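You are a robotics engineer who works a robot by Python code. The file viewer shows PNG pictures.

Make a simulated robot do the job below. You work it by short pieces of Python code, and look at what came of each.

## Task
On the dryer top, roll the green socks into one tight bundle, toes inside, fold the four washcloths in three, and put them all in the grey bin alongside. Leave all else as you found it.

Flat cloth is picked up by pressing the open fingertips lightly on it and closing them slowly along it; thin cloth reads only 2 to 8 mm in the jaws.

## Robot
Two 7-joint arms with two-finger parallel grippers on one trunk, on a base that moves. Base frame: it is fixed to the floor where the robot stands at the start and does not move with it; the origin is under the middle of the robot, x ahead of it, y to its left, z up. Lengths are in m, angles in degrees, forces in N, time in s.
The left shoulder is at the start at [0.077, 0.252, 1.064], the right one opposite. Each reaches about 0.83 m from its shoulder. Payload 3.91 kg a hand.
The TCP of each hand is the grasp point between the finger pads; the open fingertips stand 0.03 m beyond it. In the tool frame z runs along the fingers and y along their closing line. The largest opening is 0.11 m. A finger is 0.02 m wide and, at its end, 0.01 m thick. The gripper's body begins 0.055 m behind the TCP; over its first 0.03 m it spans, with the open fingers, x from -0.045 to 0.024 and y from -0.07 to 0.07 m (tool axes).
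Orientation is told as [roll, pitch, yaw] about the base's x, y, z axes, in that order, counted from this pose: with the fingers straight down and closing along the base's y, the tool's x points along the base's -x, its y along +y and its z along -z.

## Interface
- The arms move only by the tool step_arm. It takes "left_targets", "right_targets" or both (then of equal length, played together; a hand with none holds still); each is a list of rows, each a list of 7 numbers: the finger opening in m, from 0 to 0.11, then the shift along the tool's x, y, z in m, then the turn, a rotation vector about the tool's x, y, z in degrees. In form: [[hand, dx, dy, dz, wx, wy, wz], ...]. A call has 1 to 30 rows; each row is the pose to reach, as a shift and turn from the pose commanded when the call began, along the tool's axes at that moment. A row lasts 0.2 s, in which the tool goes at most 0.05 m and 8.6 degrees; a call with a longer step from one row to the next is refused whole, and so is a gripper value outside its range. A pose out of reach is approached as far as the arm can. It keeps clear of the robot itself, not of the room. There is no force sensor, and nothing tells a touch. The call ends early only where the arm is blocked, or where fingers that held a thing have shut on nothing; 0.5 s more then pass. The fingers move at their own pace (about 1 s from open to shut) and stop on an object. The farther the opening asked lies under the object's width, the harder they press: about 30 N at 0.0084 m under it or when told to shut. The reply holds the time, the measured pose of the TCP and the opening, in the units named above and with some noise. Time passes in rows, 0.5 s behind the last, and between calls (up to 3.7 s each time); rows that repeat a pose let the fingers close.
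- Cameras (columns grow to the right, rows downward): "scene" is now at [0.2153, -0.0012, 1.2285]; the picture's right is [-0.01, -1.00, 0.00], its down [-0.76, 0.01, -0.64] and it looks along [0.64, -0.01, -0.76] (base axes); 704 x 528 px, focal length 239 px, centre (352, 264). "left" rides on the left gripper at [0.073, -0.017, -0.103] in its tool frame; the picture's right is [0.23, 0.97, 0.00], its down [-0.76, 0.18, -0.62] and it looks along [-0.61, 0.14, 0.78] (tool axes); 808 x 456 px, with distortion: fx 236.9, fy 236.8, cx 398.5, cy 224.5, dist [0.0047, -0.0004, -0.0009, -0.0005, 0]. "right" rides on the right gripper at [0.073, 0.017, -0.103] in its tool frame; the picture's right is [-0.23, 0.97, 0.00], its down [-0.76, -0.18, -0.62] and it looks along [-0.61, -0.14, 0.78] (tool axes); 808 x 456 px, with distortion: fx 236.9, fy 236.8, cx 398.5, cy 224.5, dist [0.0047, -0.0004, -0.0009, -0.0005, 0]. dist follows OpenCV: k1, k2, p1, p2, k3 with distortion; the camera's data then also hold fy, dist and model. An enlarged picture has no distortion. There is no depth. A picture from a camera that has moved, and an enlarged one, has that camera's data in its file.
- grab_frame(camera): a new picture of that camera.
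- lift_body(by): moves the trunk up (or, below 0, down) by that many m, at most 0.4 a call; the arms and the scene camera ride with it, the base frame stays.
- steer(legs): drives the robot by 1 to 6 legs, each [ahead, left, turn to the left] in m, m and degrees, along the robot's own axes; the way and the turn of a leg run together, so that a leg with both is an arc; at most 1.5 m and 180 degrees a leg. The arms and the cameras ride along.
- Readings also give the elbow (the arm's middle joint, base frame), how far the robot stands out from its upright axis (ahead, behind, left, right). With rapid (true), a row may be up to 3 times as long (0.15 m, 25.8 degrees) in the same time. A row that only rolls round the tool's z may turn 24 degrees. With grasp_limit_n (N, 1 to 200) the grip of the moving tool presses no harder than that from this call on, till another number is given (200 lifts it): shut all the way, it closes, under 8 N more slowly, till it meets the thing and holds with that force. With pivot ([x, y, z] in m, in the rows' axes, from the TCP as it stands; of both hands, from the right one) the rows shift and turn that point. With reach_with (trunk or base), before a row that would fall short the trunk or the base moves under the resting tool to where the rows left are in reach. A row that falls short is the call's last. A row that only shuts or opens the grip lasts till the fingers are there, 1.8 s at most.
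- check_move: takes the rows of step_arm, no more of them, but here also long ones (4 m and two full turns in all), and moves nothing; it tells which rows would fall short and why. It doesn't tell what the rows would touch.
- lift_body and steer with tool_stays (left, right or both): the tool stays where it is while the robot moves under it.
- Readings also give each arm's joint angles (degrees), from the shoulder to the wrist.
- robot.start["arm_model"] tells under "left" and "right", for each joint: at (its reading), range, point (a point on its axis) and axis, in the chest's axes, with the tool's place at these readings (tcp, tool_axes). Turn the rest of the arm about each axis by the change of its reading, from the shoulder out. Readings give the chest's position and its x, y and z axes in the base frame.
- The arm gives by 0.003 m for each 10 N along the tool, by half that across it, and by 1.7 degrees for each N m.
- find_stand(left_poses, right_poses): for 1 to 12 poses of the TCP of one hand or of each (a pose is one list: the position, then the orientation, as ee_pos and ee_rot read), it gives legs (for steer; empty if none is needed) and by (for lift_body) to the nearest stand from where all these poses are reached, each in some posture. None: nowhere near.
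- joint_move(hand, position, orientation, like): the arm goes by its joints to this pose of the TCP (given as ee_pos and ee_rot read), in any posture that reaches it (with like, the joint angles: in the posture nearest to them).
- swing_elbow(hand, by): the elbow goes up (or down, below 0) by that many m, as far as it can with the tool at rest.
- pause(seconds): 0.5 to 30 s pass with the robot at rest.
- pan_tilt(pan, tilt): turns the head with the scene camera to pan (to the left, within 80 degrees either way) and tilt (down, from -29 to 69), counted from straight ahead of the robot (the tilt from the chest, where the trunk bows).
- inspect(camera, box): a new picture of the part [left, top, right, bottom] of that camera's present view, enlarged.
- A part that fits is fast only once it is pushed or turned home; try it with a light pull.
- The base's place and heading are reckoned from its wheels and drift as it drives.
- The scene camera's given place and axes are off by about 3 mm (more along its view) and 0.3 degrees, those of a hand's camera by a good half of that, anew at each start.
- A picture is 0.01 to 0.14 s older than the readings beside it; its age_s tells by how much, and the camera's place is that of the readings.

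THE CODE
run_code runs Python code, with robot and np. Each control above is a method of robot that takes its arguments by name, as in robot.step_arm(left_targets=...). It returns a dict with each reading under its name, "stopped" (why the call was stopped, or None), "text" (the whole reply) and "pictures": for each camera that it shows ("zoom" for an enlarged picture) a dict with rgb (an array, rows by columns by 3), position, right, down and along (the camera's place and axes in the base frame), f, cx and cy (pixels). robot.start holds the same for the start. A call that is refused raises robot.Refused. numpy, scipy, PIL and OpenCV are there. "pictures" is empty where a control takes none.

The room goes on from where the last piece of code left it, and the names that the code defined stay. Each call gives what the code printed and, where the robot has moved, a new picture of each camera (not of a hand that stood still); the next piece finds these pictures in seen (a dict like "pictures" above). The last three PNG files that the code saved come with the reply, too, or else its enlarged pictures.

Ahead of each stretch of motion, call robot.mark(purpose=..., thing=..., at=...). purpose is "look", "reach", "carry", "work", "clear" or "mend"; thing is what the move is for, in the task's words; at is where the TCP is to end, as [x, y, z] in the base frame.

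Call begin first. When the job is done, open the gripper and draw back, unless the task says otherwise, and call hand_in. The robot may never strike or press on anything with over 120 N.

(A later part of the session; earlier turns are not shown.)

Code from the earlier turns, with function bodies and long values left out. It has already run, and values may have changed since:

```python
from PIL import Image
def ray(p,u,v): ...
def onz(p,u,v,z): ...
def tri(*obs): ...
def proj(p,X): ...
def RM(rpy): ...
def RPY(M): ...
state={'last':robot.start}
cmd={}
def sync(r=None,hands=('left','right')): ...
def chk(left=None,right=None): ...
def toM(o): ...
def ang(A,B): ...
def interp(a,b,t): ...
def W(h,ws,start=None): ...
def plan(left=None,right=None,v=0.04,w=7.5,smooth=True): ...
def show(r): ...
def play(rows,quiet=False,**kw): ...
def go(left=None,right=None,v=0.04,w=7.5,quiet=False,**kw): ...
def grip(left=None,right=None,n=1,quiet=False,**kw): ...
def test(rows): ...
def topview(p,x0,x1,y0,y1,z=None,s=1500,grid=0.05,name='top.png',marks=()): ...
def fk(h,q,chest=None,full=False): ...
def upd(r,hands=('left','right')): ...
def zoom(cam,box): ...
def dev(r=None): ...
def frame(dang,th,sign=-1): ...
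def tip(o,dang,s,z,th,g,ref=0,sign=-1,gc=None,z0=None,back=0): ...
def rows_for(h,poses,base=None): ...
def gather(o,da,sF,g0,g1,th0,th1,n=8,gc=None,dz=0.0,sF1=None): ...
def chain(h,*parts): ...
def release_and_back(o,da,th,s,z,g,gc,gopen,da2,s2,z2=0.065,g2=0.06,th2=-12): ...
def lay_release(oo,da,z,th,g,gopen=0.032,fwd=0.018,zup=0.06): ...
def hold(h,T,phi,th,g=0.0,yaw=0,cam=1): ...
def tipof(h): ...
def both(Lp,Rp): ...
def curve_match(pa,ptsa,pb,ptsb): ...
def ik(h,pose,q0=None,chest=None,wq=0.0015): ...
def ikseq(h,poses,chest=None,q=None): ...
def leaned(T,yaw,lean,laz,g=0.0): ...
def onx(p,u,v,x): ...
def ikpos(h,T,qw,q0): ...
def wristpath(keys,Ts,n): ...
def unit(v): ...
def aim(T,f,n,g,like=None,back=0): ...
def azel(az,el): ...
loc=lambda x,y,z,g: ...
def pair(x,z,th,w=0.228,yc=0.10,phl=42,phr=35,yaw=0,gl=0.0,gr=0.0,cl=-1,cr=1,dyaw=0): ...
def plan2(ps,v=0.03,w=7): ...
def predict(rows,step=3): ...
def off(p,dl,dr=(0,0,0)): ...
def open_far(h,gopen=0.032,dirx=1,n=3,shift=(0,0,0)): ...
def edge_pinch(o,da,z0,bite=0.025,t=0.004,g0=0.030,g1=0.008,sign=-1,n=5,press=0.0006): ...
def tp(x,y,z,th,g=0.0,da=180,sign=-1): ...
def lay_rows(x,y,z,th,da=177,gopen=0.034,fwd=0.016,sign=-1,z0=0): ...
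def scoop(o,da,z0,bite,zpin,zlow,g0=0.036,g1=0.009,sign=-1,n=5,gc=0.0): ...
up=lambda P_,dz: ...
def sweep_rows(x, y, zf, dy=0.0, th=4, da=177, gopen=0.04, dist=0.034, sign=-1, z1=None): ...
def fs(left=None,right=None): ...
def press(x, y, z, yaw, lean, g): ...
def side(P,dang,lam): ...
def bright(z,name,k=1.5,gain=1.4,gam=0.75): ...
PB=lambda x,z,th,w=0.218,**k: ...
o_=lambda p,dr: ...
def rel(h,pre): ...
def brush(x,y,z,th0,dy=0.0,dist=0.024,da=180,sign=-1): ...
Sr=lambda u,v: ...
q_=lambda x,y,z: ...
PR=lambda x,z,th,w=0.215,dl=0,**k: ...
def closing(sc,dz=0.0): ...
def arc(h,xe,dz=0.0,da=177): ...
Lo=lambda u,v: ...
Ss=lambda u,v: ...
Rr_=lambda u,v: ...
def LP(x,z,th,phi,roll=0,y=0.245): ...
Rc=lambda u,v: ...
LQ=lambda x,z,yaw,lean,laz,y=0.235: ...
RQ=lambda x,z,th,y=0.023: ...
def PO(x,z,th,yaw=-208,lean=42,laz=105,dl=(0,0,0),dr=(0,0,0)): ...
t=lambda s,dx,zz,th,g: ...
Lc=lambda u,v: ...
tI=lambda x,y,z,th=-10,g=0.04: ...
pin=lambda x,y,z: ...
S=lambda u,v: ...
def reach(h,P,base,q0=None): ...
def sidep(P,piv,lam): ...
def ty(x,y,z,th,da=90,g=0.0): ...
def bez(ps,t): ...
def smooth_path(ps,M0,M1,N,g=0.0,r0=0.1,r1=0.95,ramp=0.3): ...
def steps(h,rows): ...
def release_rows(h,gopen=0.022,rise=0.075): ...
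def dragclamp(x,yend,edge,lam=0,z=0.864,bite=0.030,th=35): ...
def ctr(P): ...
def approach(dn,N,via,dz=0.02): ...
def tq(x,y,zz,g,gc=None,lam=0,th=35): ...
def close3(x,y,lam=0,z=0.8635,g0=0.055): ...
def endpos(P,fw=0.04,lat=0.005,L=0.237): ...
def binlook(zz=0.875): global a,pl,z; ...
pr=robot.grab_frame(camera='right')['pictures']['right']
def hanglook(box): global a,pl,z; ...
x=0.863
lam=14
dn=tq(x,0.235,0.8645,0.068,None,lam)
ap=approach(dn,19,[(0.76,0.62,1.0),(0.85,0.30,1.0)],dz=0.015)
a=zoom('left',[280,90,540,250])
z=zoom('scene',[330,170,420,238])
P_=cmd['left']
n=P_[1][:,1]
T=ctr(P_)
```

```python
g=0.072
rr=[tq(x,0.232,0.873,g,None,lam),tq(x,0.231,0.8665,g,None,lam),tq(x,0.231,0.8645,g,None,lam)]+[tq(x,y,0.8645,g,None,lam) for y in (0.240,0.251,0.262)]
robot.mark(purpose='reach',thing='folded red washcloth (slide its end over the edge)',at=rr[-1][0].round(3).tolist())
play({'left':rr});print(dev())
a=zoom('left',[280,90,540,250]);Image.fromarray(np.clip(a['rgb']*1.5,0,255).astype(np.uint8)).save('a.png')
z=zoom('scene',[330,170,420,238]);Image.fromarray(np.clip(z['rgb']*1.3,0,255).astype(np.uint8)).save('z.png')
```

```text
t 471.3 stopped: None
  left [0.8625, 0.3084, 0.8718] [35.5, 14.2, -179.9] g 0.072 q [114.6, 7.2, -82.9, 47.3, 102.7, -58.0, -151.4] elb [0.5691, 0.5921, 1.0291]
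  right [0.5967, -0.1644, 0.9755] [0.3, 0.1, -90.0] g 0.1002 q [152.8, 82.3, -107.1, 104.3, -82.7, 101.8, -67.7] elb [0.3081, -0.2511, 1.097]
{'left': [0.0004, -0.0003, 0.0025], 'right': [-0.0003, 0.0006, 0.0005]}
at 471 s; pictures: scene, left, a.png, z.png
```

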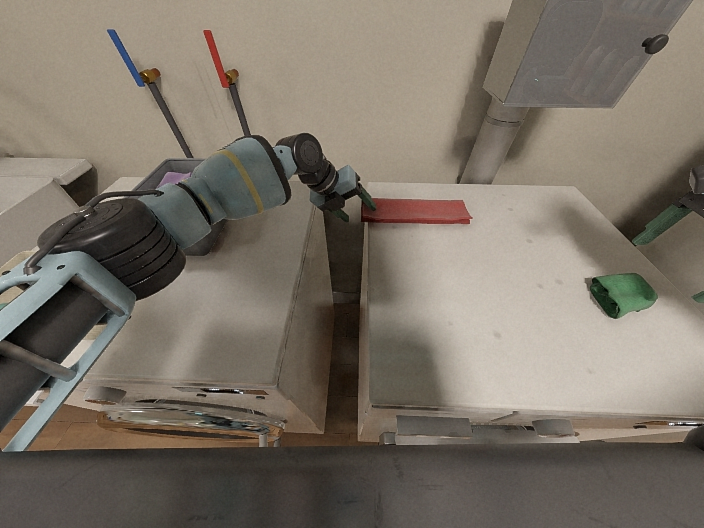

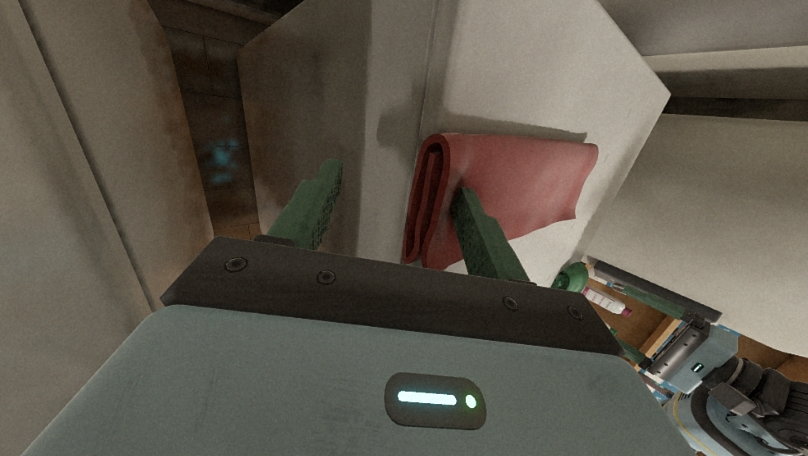

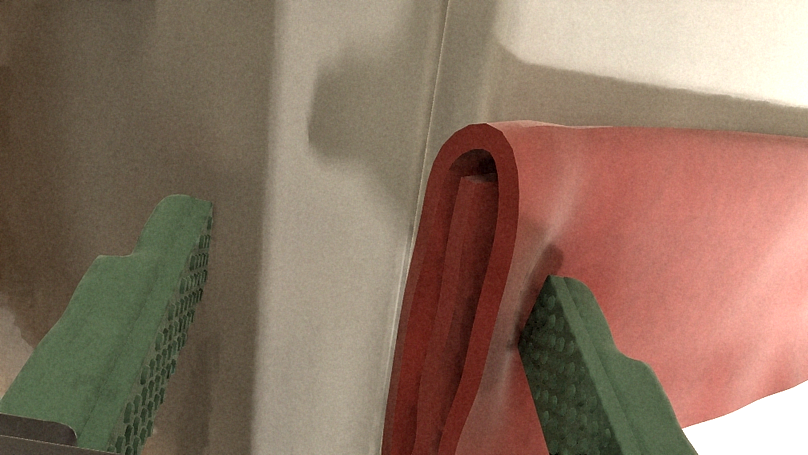

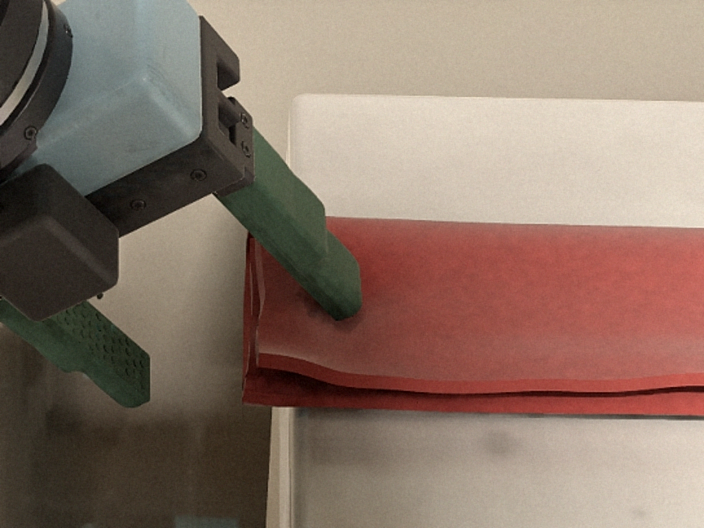

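```python
rr=[]
for g in np.arange(0.065,0.012,-0.007):
    k=np.clip((0.03-g)/0.017,0,1);rr.append(tq(x,0.2625+0.006*k,0.866+0.003*k,g,None,lam,35))
rr+=[tq(x,0.2685,0.869,0.013,0.0,lam,35)]*2
play({'left':rr});print(dev())
a=zoom('left',[280,90,540,250]);Image.fromarray(np.clip(a['rgb']*1.6,0,255).astype(np.uint8)).save('a.png')
z=zoom('scene',[330,170,420,238]);Image.fromarray(np.clip(z['rgb']*1.3,0,255).astype(np.uint8)).save('z.png')
```

```text
t 473.7 stopped: None
  left [0.8583, 0.2916, 0.8915] [35.1, 13.9, -180.0] g 0.0084 q [116.5, 5.3, -82.5, 47.2, 101.9, -59.5, -148.6] elb [0.57, 0.5811, 1.039]
  right [0.5968, -0.1645, 0.9754] [0.2, 0.1, -90.0] g 0.1002 q [152.8, 82.3, -107.1, 104.3, -82.7, 101.8, -67.6] elb [0.3081, -0.2511, 1.097]
{'left': [0.0003, 0.0006, 0.0013], 'right': [-0.0002, 0.0005, 0.0004]}
at 474 s; pictures: scene, left, a.png, z.png
```

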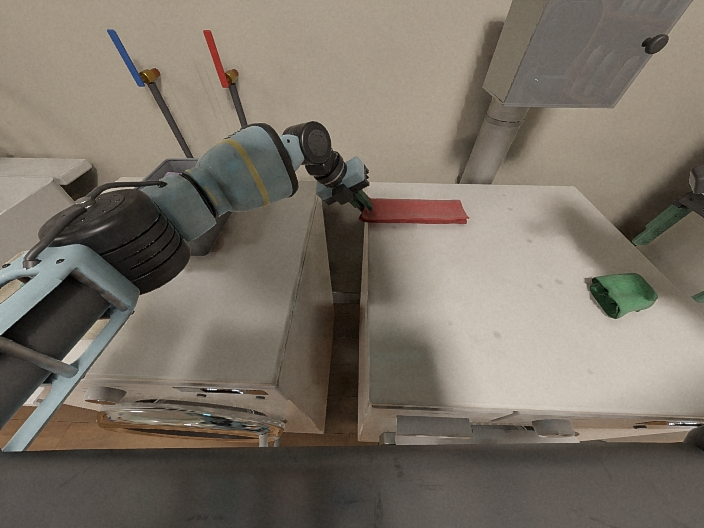

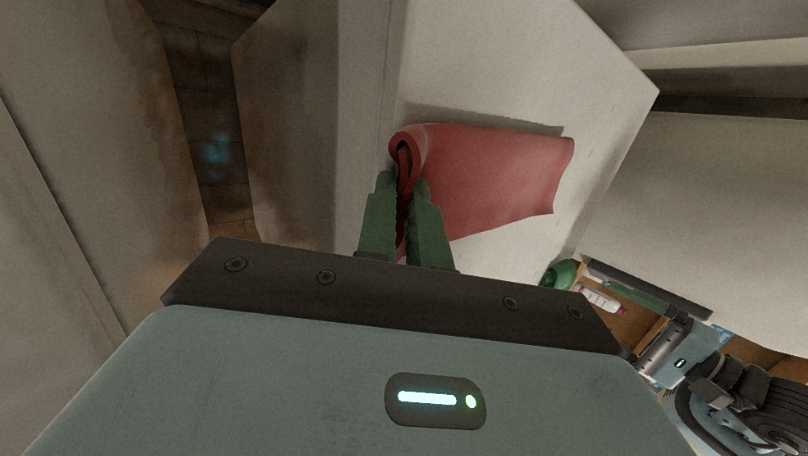

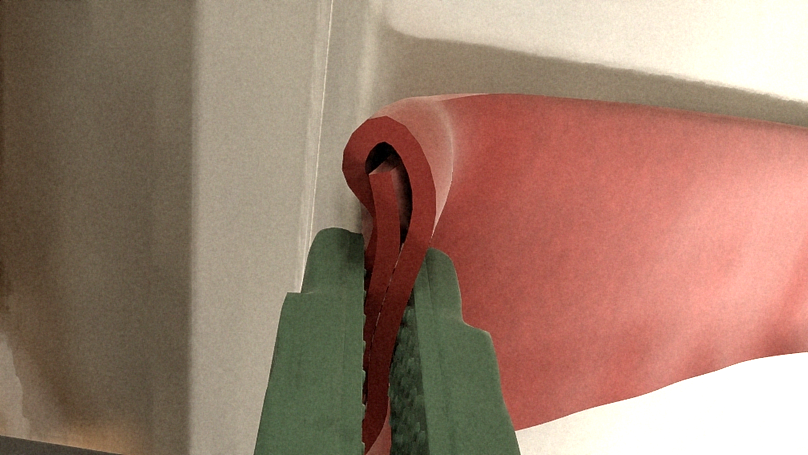

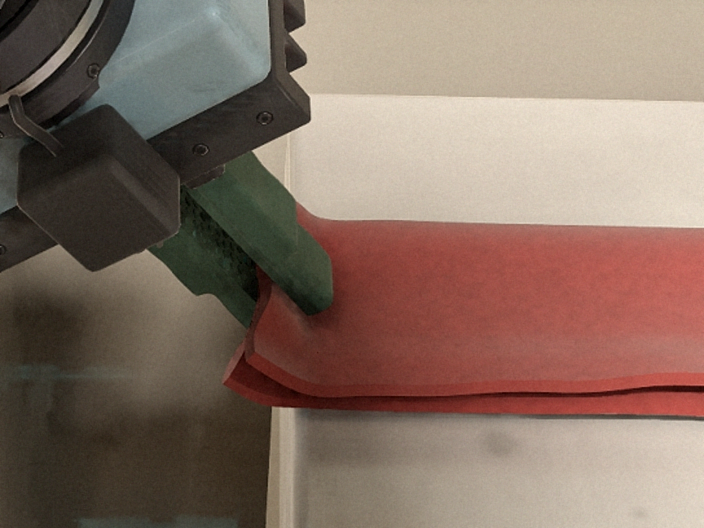

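```python
e=tp(0.79,0.25,1.13,50,0,105)
rr=smooth_path([tipof('left'),(0.85,0.268,0.97),(0.805,0.235,1.05),ctr(e)],cmd['left'][1],e[1],14,r0=0.05,r1=0.9,ramp=0.4)
steps('left',rr);predict({'left':rr})
robot.mark(purpose='carry',thing='folded red washcloth',at=[0.755,0.775,0.94])
play({'left':rr});print(dev())
```

```text
14 rows, max step [0.03  3.922]
left (q4,q5,q6,q7,elbow z) [(49, 102, -61, -146, np.float64(1.05)), (57, 105, -63, -133, np.float64(1.08)), (64, 108, -62, -118, np.float64(1.12)), (65, 111, -65, -111, np.float64(1.15)), (65, 111, -66, -111, np.float64(1.15))]
t 477.1 stopped: None
  left [0.7843, 0.2727, 1.1497] [50.0, 0.1, -165.0] g 0.0072 q [135.6, 13.0, -74.5, 64.8, 111.9, -65.2, -111.2] elb [0.5569, 0.626, 1.1528]
  right [0.597, -0.1645, 0.9753] [0.2, 0.1, -90.0] g 0.1002 q [152.8, 82.3, -107.1, 104.3, -82.7, 101.8, -67.6] elb [0.3081, -0.2511, 1.097]
{'left': [0.0002, 0.0005, 0.0004], 'right': [0.0, 0.0005, 0.0003]}
at 477 s; pictures: scene, left
```

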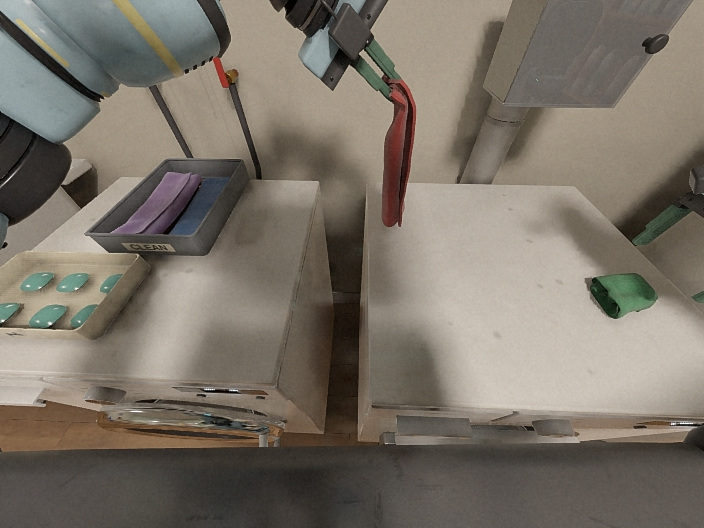

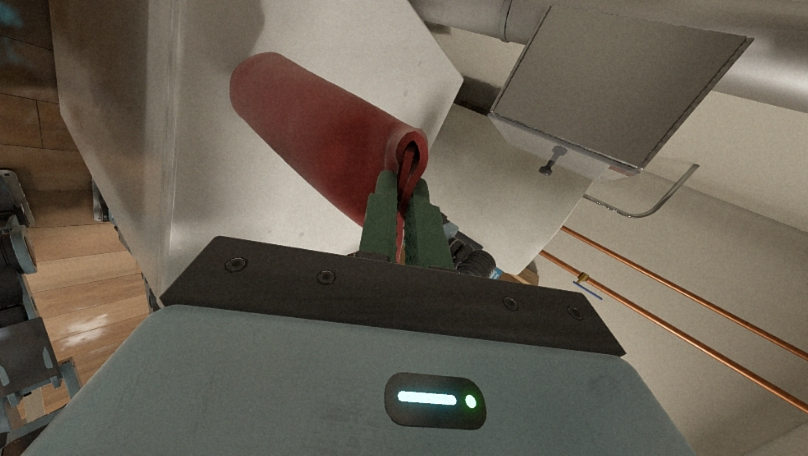

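```python
hanglook([300,70,540,270])
```

```text
at 478 s; pictures: z.png, a.png
```

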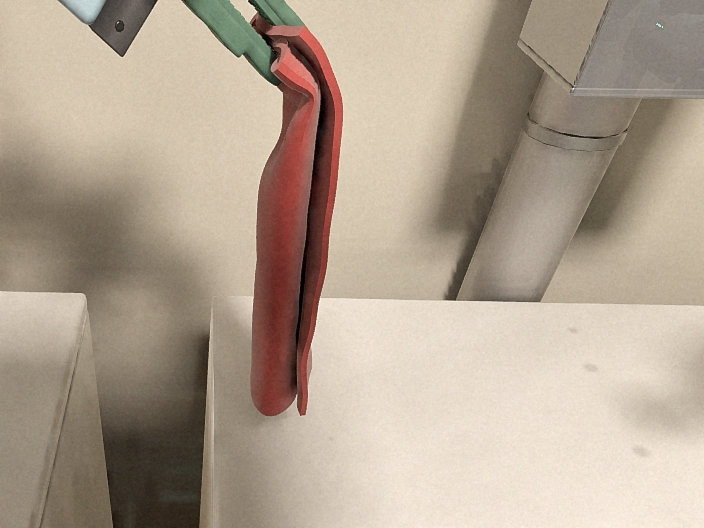

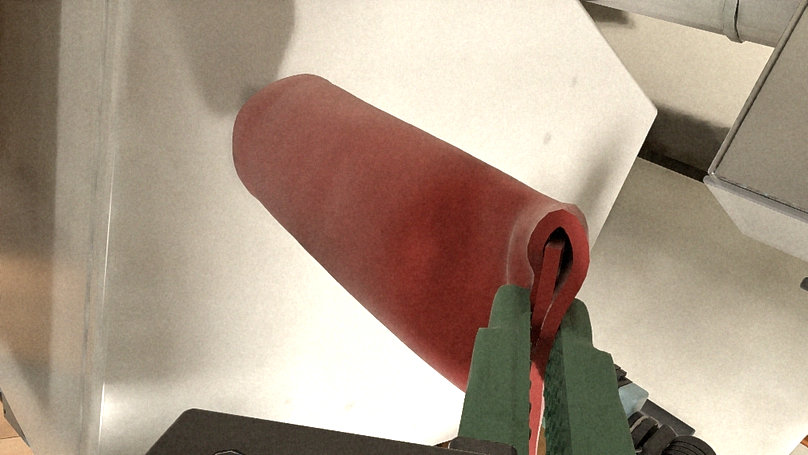

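```python
print(tri((z,272,416),(a,250,190)))
for zz in (0.888,0.898): print(zz,[onz(a,*uv,zz).round(3) for uv in [(250,190),(233,145),(255,95),(305,74),(328,80)]],[onz(z,*uv,zz).round(3) for uv in [(272,416),(251,390),(303,415),(312,365)]])
```

```text
(array([0.7542, 0.2371, 0.9038]), [0.0067992358310374895, 0.006799235831037395])
0.888 [array([0.751, 0.222, 0.888]), array([0.774, 0.234, 0.888]), array([0.804, 0.225, 0.888]), array([0.825, 0.199, 0.888]), array([0.827, 0.184, 0.888])] [array([0.768, 0.24 , 0.888]), array([0.801, 0.254, 0.888]), array([0.769, 0.214, 0.888]), array([0.835, 0.197, 0.888])]
0.898 [array([0.753, 0.227, 0.898]), array([0.776, 0.239, 0.898]), array([0.805, 0.23 , 0.898]), array([0.825, 0.205, 0.898]), array([0.827, 0.191, 0.898])] [array([0.757, 0.243, 0.898]), array([0.789, 0.256, 0.898]), array([0.757, 0.218, 0.898]), array([0.822, 0.201, 0.898])]
at 478 s; pictures: none, as the robot has not moved
```

```python
e=tp(0.960,0.764,1.146,56,0,209)
car=smooth_path([tipof('left'),(0.795,0.29,1.17),(0.80,0.55,1.17),(0.85,0.75,1.185),(0.93,0.765,1.175),ctr(e)],cmd['left'][1],e[1],26,r0=0.02,r1=0.9)
steps('left',car);predict({'left':car});r=test({'left':car})
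for P_ in car[7::2]: print(endpos(P_,0.03,-0.005,0.235).round(3),(P_[0]-0.19*P_[1][:,2]).round(3))
if 'every row is in reach' in r['text']:
    play({'left':car});print(dev(),state['last']['chest position'])
```

```text
26 rows, max step [0.029 7.741]
left (q4,q5,q6,q7,elbow z) [(65, 112, -66, -111, np.float64(1.16)), (74, 109, -64, -102, np.float64(1.16)), (87, 98, -62, -82, np.float64(1.17)), (94, 83, -66, -60, np.float64(1.18)), (94, 70, -74, -43, np.float64(1.18)), (84, 61, -79, -35, np.float64(1.18)), (66, 57, -76, -36, np.float64(1.18)), (51, 58, -69, -41, np.float64(1.17)), (50, 58, -68, -42, np.float64(1.17))]
26 rows: every row is in reach
[0.815 0.356 0.926] [0.698 0.521 1.299]
[0.828 0.421 0.931] [0.673 0.553 1.301]
[0.843 0.487 0.934] [0.657 0.574 1.302]
[0.859 0.554 0.937] [0.654 0.589 1.302]
[0.876 0.62  0.939] [0.667 0.604 1.301]
[0.898 0.684 0.939] [0.695 0.623 1.299]
[0.927 0.739 0.936] [0.736 0.648 1.294]
[0.962 0.769 0.927] [0.774 0.67  1.285]
[0.984 0.774 0.915] [0.796 0.676 1.273]
[0.989 0.774 0.911] [0.8   0.676 1.269]
t 486.3 stopped: None
  left [0.9389, 0.7524, 1.1633] [56.1, 0.2, -61.2] g 0.0072 q [144.3, 32.7, -96.5, 49.6, 60.2, -66.8, -41.5] elb [0.5122, 0.7338, 1.1767]
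  right [0.597, -0.1645, 0.9754] [0.2, 0.1, -90.0] g 0.1002 q [152.8, 82.3, -107.1, 104.3, -82.7, 101.8, -67.6] elb [0.3081, -0.2511, 1.097]
{'left': [0.0007, 0.0005, 0.0005], 'right': [0.0, 0.0005, 0.0004]} [0.2214, 0.3266, 1.0778]
at 486 s; pictures: scene, left
```

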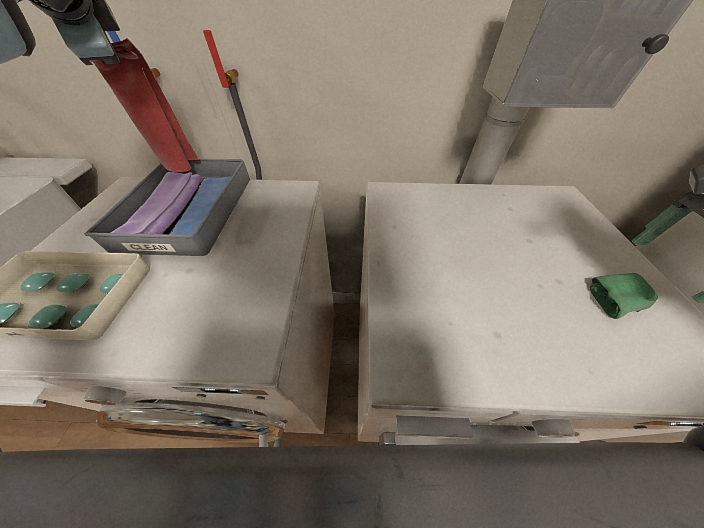

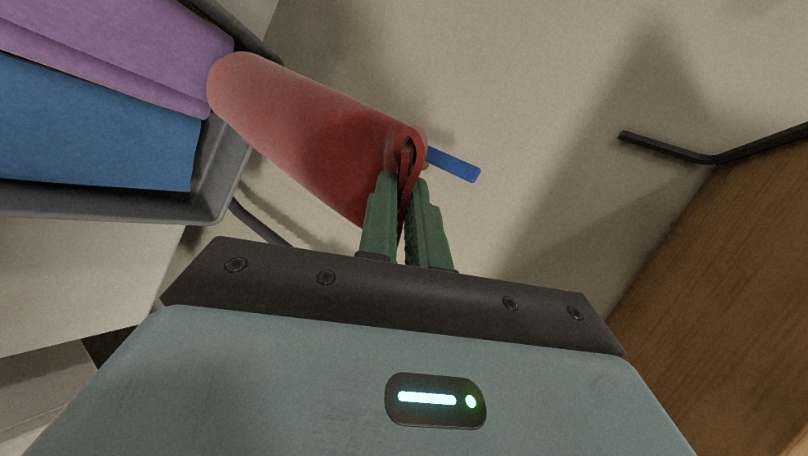

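```python
binlook(0.91)
```

```text
at 486 s; pictures: z.png, t.png
```

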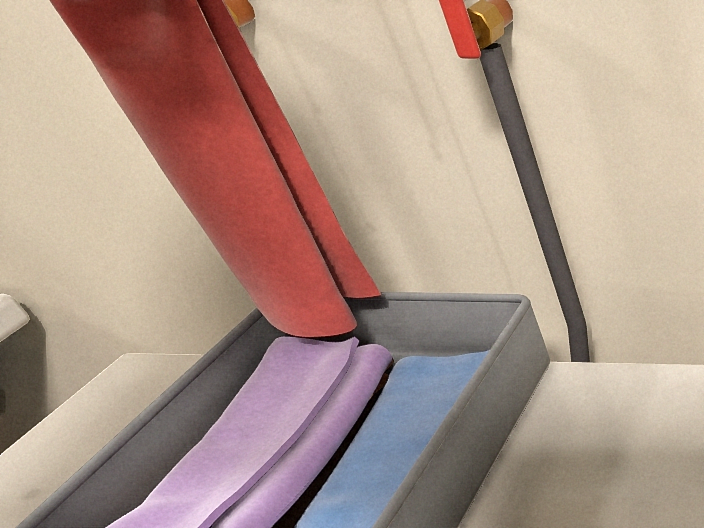

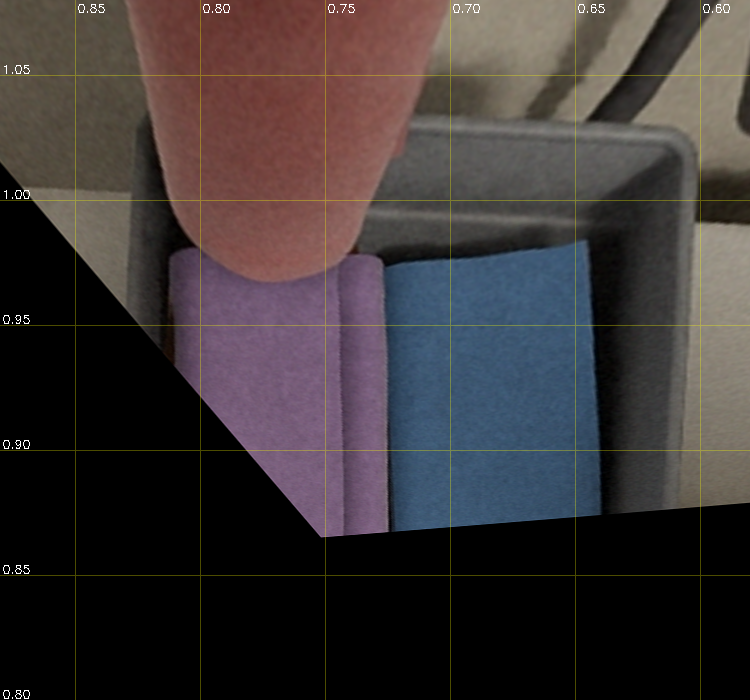

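```python
wp=[tp(0.975,0.764,1.138,57,0,208),tp(0.966,0.764,1.123,56,0,207),tp(0.912,0.767,1.106,53,0,199),tp(0.872,0.769,1.080,49,0,192),tp(0.838,0.771,1.044,44,0,186)]
rows=plan(left=wp,v=[0.007,0.008,0.016,0.018,0.018],w=4.5);steps('left',rows['left']);predict(rows);r=test(rows)
if 'every row is in reach' in r['text']:
    play(rows)
z=zoom('scene',[60,90,260,240]);Image.fromarray(np.clip(z['rgb']*1.4,0,255).astype(np.uint8)).save('z.png');print(tipof('left'))
a=zoom('left',[230,20,550,280]);Image.fromarray(np.clip(a['rgb']*1.3,0,255).astype(np.uint8)).save('a.png')
```

```text
14 rows, max step [0.017 2.96 ]
left (q4,q5,q6,q7,elbow z) [(47, 60, -64, -42, np.float64(1.17)), (60, 61, -65, -41, np.float64(1.16)), (74, 65, -66, -44, np.float64(1.15)), (84, 71, -66, -50, np.float64(1.14)), (89, 75, -66, -55, np.float64(1.13))]
14 rows: every row is in reach
t 489.5 stopped: None
  left [0.8176, 0.7688, 1.0657] [44.2, -0.2, -84.0] g 0.0072 q [143.0, 62.6, -95.9, 88.5, 75.4, -65.6, -55.0] elb [0.4049, 0.8611, 1.128]
  right [0.5969, -0.1645, 0.9752] [0.2, 0.1, -90.0] g 0.1002 q [152.9, 82.3, -107.1, 104.3, -82.7, 101.9, -67.6] elb [0.3081, -0.2511, 1.097]
[0.838 0.771 1.044]
at 490 s; pictures: scene, left, z.png, a.png
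```

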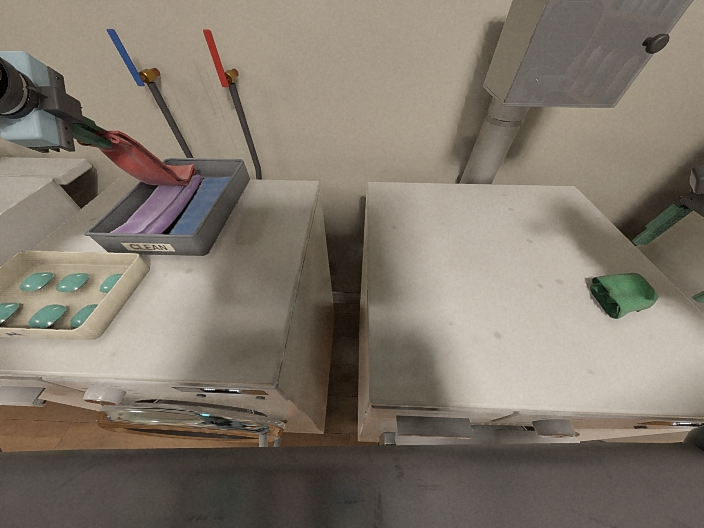

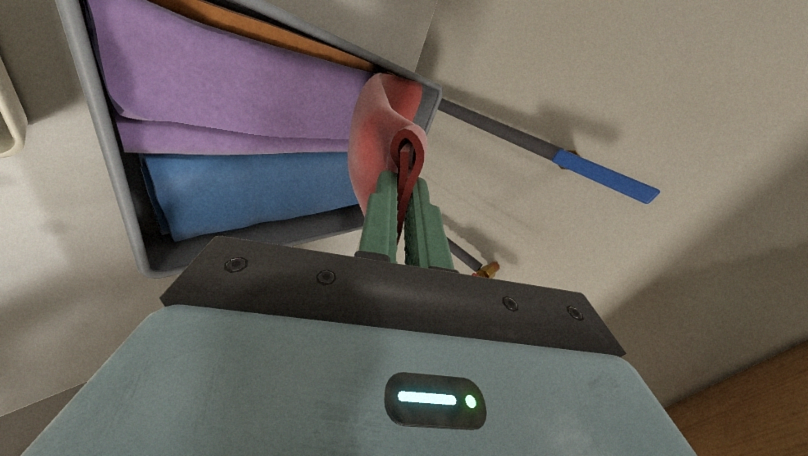

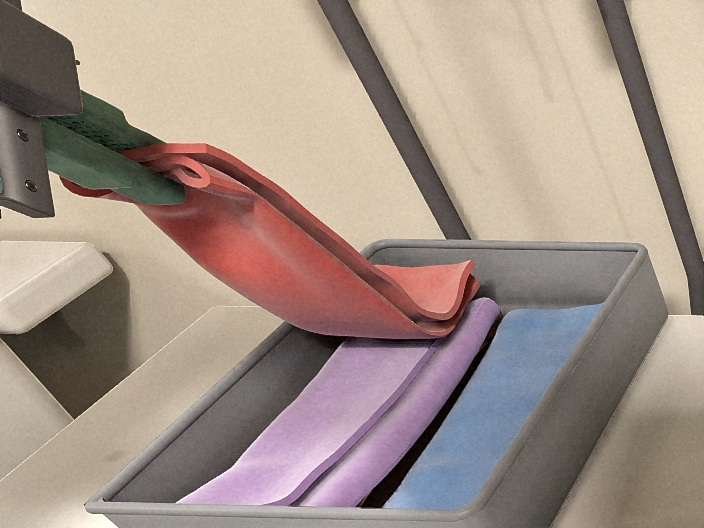

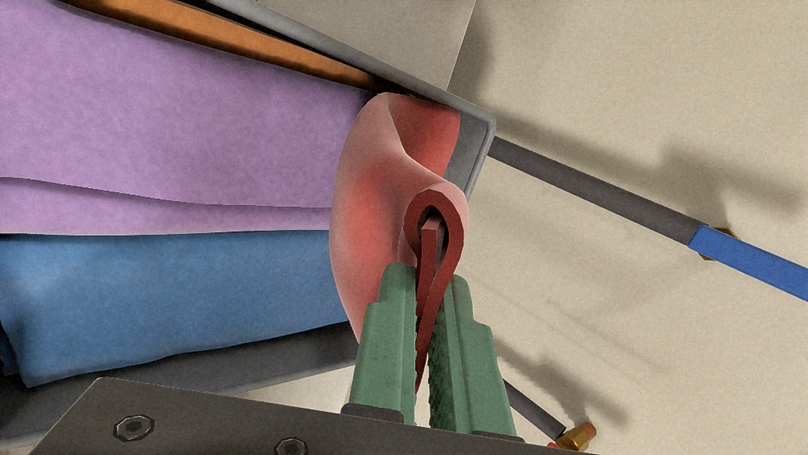

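```python
print(onz(a,460,112,0.91).round(3),onz(a,382,93,0.90).round(3),onz(z,472,262,0.917).round(3),onz(z,477,285,0.903).round(3))
wp=[tp(0.808,0.773,1.0,38,0,181),tp(0.781,0.775,0.953,32,0,178),tp(0.765,0.776,0.92,28,0,177)]
rows=plan(left=wp,v=0.017,w=4.5);steps('left',rows['left'])
play(rows);print(dev())
z=zoom('scene',[70,125,250,260]);Image.fromarray(np.clip(z['rgb']*1.4,0,255).astype(np.uint8)).save('z.png')
a=zoom('left',[280,30,600,240]);Image.fromarray(np.clip(a['rgb']*1.5,0,255).astype(np.uint8)).save('a.png')
```

```text
[0.995 0.82  0.91 ] [0.929 0.816 0.9  ] [0.991 0.737 0.917] [0.983 0.737 0.903]
9 rows, max step [0.015 2.355]
t 491.9 stopped: None
  left [0.7514, 0.7773, 0.9469] [28.1, 0.0, -92.9] g 0.0072 q [136.6, 70.7, -100.2, 96.0, 84.1, -67.1, -66.1] elb [0.371, 0.8831, 1.0957]
  right [0.597, -0.1644, 0.9754] [0.2, 0.1, -90.0] g 0.1002 q [153.0, 82.3, -107.0, 104.2, -82.7, 102.0, -67.6] elb [0.308, -0.2508, 1.0959]
{'left': [0.0005, 0.0006, 0.0004], 'right': [0.0, 0.0006, 0.0004]}
at 492 s; pictures: scene, left, z.png, a.png
```

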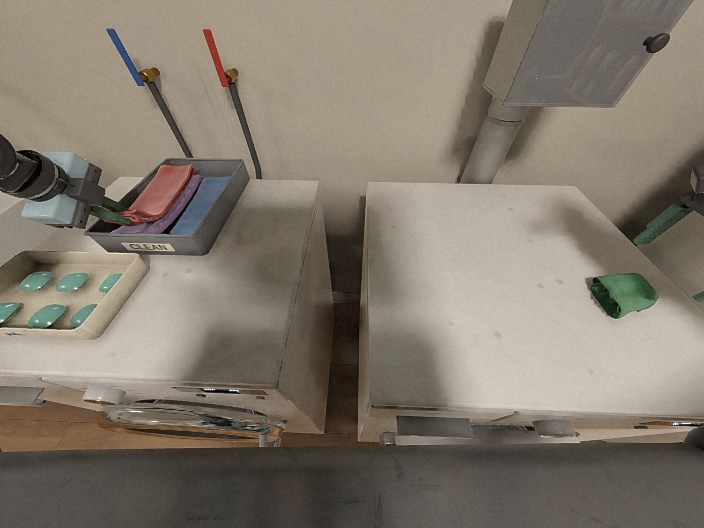

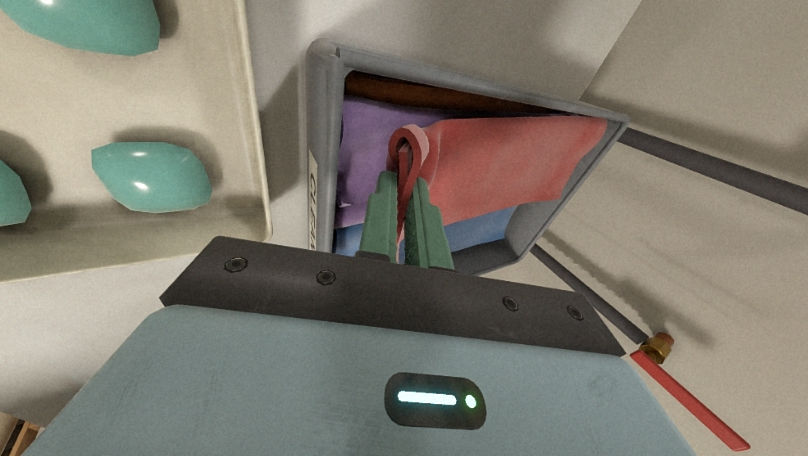

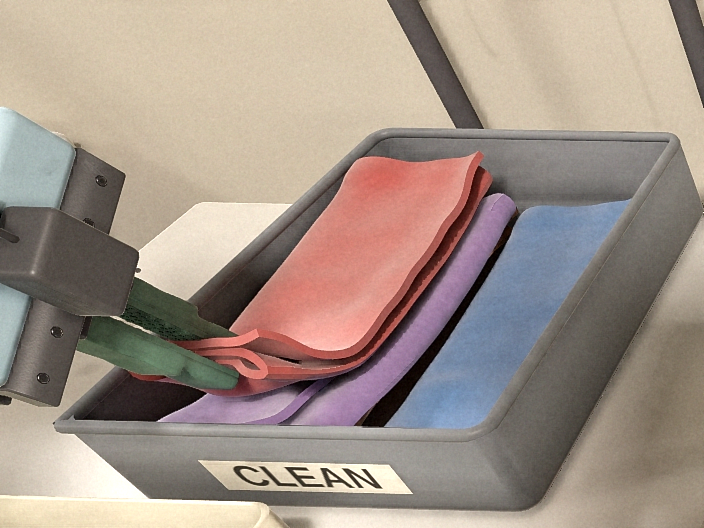

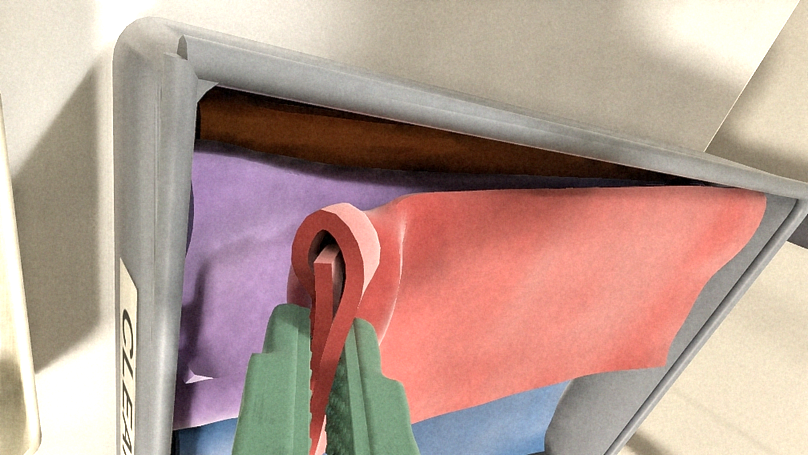

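```python
p1=tp(0.763,0.777,0.910,27,0,177)
keep=cmd['left'];cmd['left']=p1;rr=release_rows('left',0.024,0.07);cmd['left']=keep
robot.mark(purpose='clear',thing='folded red washcloth',at=rr[-1][0].round(3).tolist())
play({'left':[p1]+rr});print(dev())
z=zoom('scene',[70,125,250,260]);Image.fromarray(np.clip(z['rgb']*1.4,0,255).astype(np.uint8)).save('z.png')
a=zoom('left',[300,30,620,240]);Image.fromarray(np.clip(a['rgb']*1.5,0,255).astype(np.uint8)).save('a.png')
pl=robot.grab_frame(camera='left')['pictures']['left']
_=topview(pl,0.68,1.06,0.58,0.88,z=0.905,s=2200,name='t.png')
```

```text
t 494.1 stopped: None
  left [0.7209, 0.7791, 1.0036] [26.9, 0.1, -92.8] g 0.0236 q [141.2, 73.5, -95.1, 99.6, 86.9, -77.5, -66.4] elb [0.3533, 0.89, 1.1039]
  right [0.5971, -0.1645, 0.9753] [0.2, 0.1, -90.0] g 0.1002 q [153.0, 82.3, -107.0, 104.2, -82.7, 102.0, -67.6] elb [0.308, -0.2508, 1.0959]
{'left': [0.0002, 0.0001, 0.0004], 'right': [0.0001, 0.0005, 0.0003]}
at 494 s; pictures: scene, left, z.png, a.png, t.png
```

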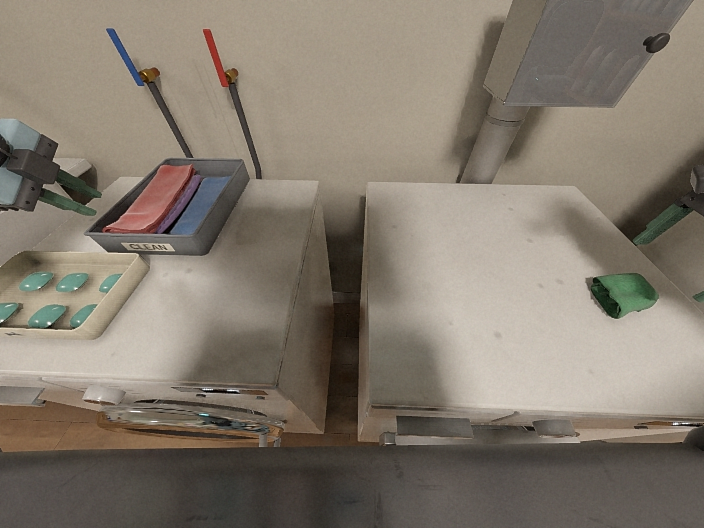

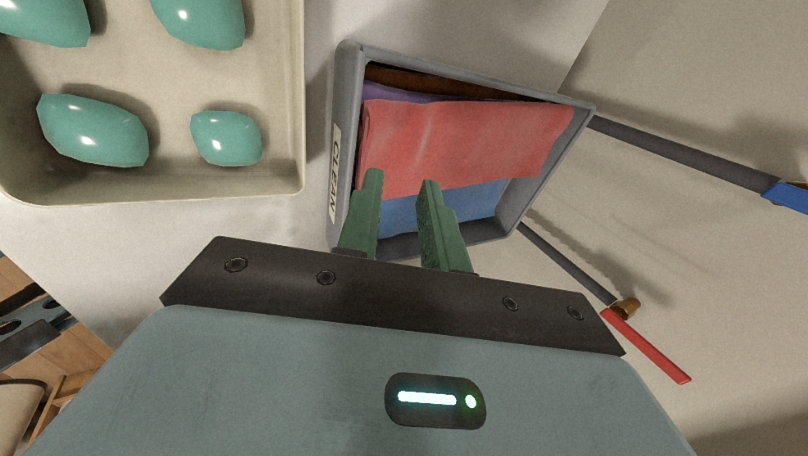

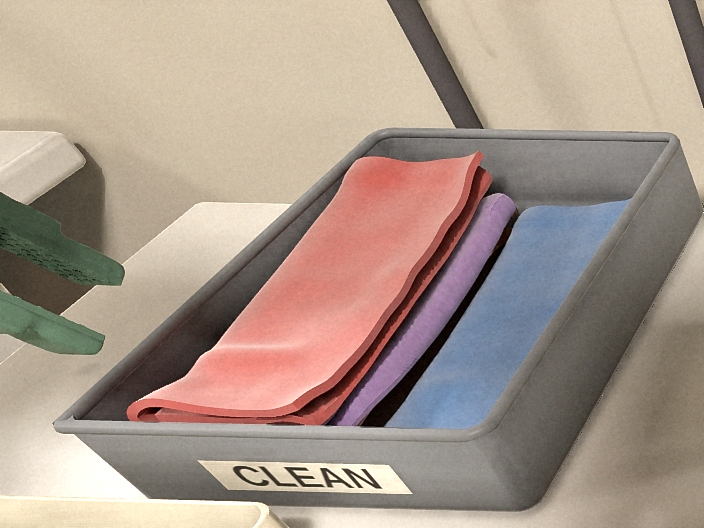

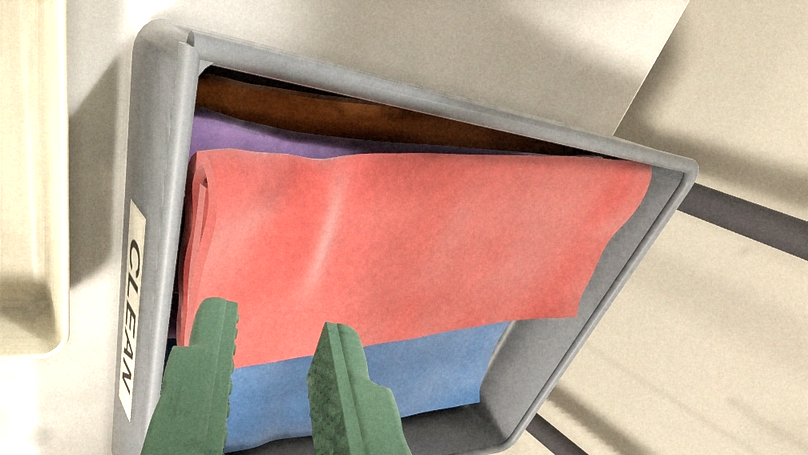

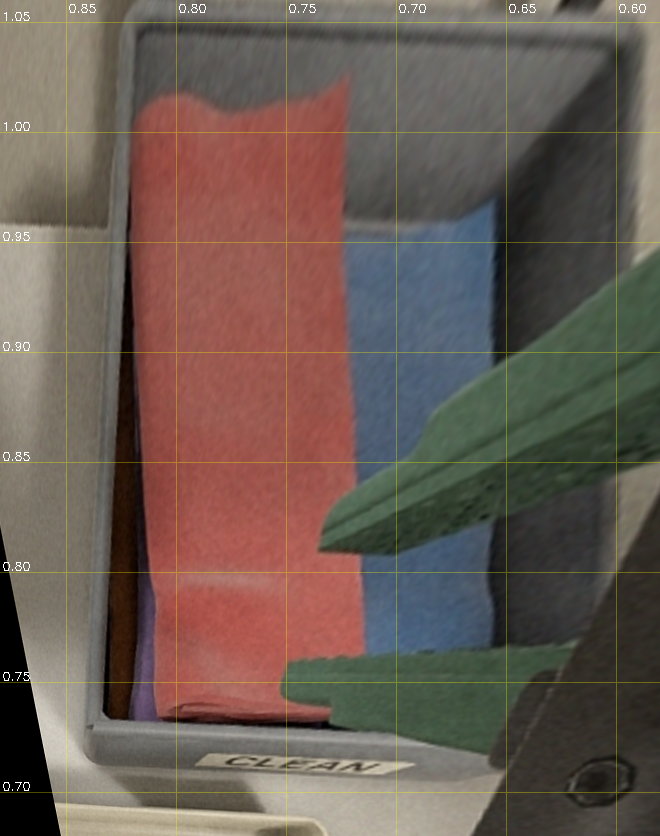

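```python
print(tri((z,135,408),(a,203,152)),tri((z,478,152),(a,577,317)),tri((z,358,157),(a,650,168)))
zs=zoom('scene',[575,258,671,330]);Image.fromarray(np.clip(zs['rgb']*2.0,0,255).astype(np.uint8)).save('z.png')
b=zoom('right',[320,70,480,205]);Image.fromarray(np.clip(b['rgb']*1.6,0,255).astype(np.uint8)).save('b.png')
pr=robot.grab_frame(camera='right')['pictures']['right']
_=topview(pr,0.52,0.68,-0.26,-0.08,z=0.878,s=4000,name='t.png',grid=0.02)
```

```text
(array([0.7358, 0.8096, 0.9139]), [0.002111983075031101, 0.0021119830750312247]) (array([0.9846, 0.7362, 0.9239]), [0.0023559199502253083, 0.0023559199502253656]) (array([0.9866, 0.8204, 0.9165]), [0.0007082288598467755, 0.000708228859846827])
at 494 s; pictures: z.png, b.png, t.png
```

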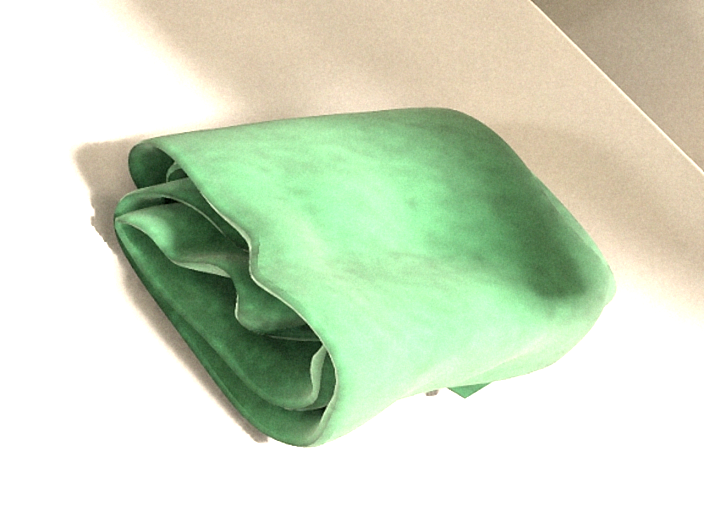

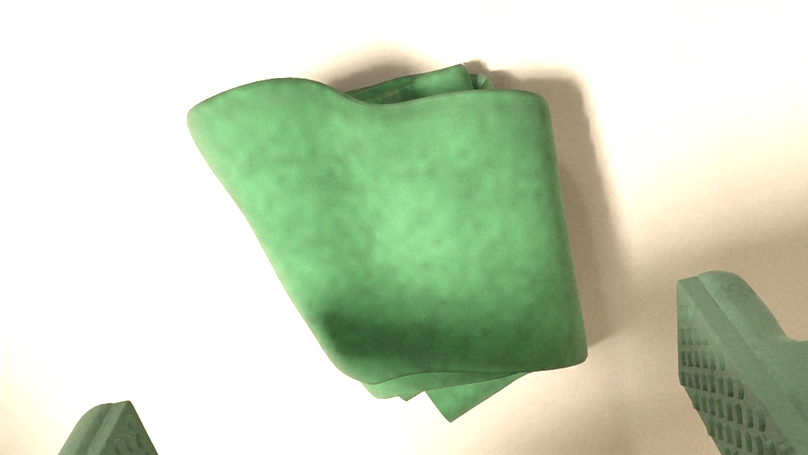

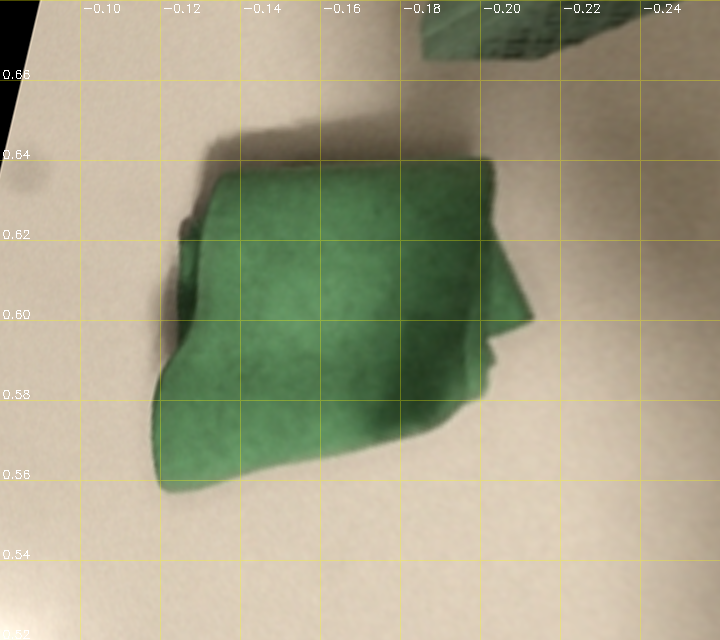

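```python
ps=robot.start['pictures'];print(ps.keys())
ims=[ps[k]['rgb'] for k in ps]
Image.fromarray(ps['scene']['rgb']).save('s0.png')
Image.fromarray(np.concatenate([ps[k]['rgb'] for k in ps if k!='scene'],0)).save('s1.png')
zz=zoom('scene',[0,130,200,460]);Image.fromarray(zz['rgb']).save('z.png')
for k in ps: print(k,ps[k]['position'],ps[k]['along'])
```

```text
dict_keys(['scene', 'right', 'left'])
scene [ 0.2153 -0.0012  1.2285] [ 0.6442 -0.0097 -0.7648]
right [ 0.3102 -0.1829  1.1215] [ 0.6056 -0.1474 -0.7819]
left [0.2822 0.0509 1.1823] [ 0.6114  0.1373 -0.7793]
at 494 s; pictures: s0.png, s1.png, z.png
```

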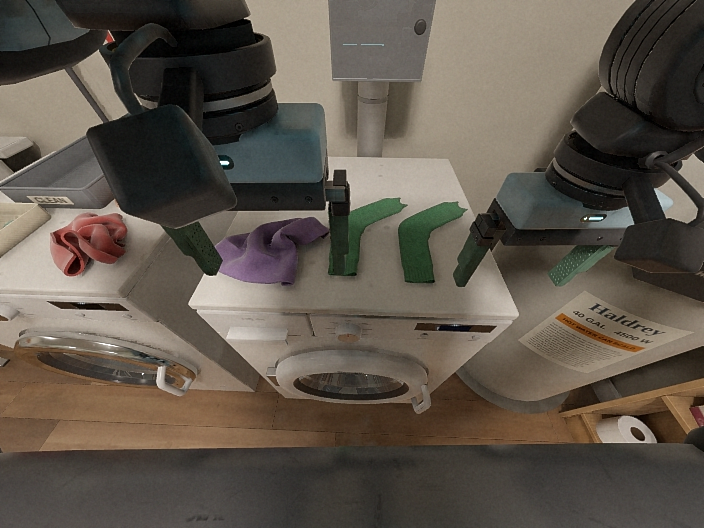

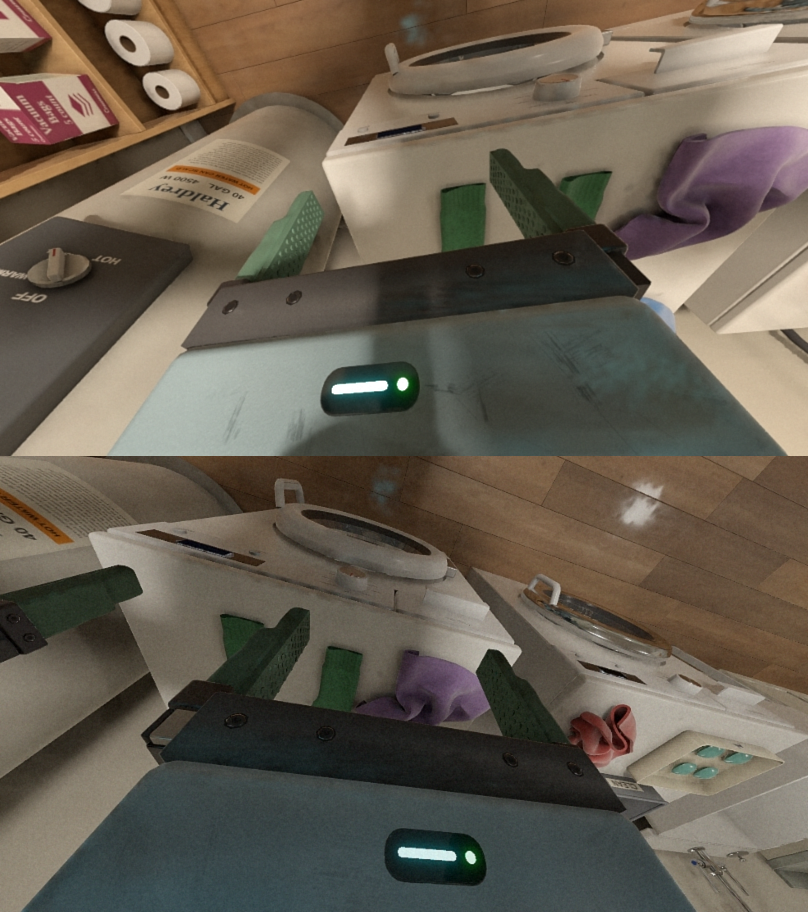

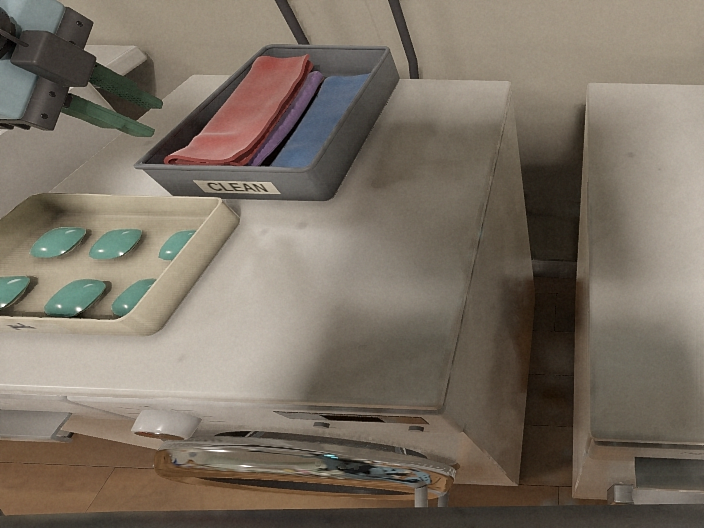

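```python
p0=ps['left']
print([onz(p0,*uv,0).round(2) for uv in [(807,5),(807,120),(807,240),(700,5),(560,5)]])
M=RM([34.9,0,-179.8]);T=np.array([0.4972,0.2881,0.8748])
pc=dict(p0,position=T+M@[0.073,-0.017,-0.103],right=M@unit([0.23,0.97,0]),down=M@unit([-0.76,0.18,-0.62]),along=M@unit([-0.61,0.14,0.78]))
print('frame',[onz(pc,*uv,zz_).round(2) for uv in [(42,340),(18,450)] for zz_ in (0,0.4,0.7)])
for base in [(0.155,0.70),(0.155,0.73)]:
    for nm,P in [('hi',side(tp(0.81,0.672,0.98,4,0.02,180),0,0)),('lo',tp(0.787,0.672,0.875,0,0.02,180))]:
        q,e,a_,el=reach('right',P,base,[135,19,-106,80,-76,80,-31]);print(base,nm,q.round(),e,a_,el)
```

```text
[array([-0.12,  1.49,  0.  ]), array([0.18, 2.  , 0.  ]), array([0.75, 2.97, 0.  ]), array([-0.03,  1.11,  0.  ]), array([0.08, 0.61, 0.  ])]
frame [array([-0.58,  0.99,  0.  ]), array([-0.1 ,  0.73,  0.4 ]), array([0.27, 0.53, 0.7 ]), array([-1.3 ,  1.35,  0.  ]), array([-0.51,  0.93,  0.4 ]), array([0.08, 0.62, 0.7 ])]
(0.155, 0.7) hi [ 139.   -2. -102.   41.  -72.   92.  -48.] 0.0 0.0 [0.55 0.49 1.16]
(0.155, 0.7) lo [ 132.    3. -104.   53.  -74.   85.  -42.] 0.0 0.0 [0.56 0.46 1.11]
(0.155, 0.73) hi [ 140.    4. -102.   47.  -72.   92.  -48.] 0.0 0.0 [0.55 0.49 1.16]
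(0.155, 0.73) lo [ 132.    8. -105.   58.  -74.   84.  -42.] 0.0 0.0 [0.56 0.46 1.12]
at 494 s; pictures: none, as the robot has not moved
```

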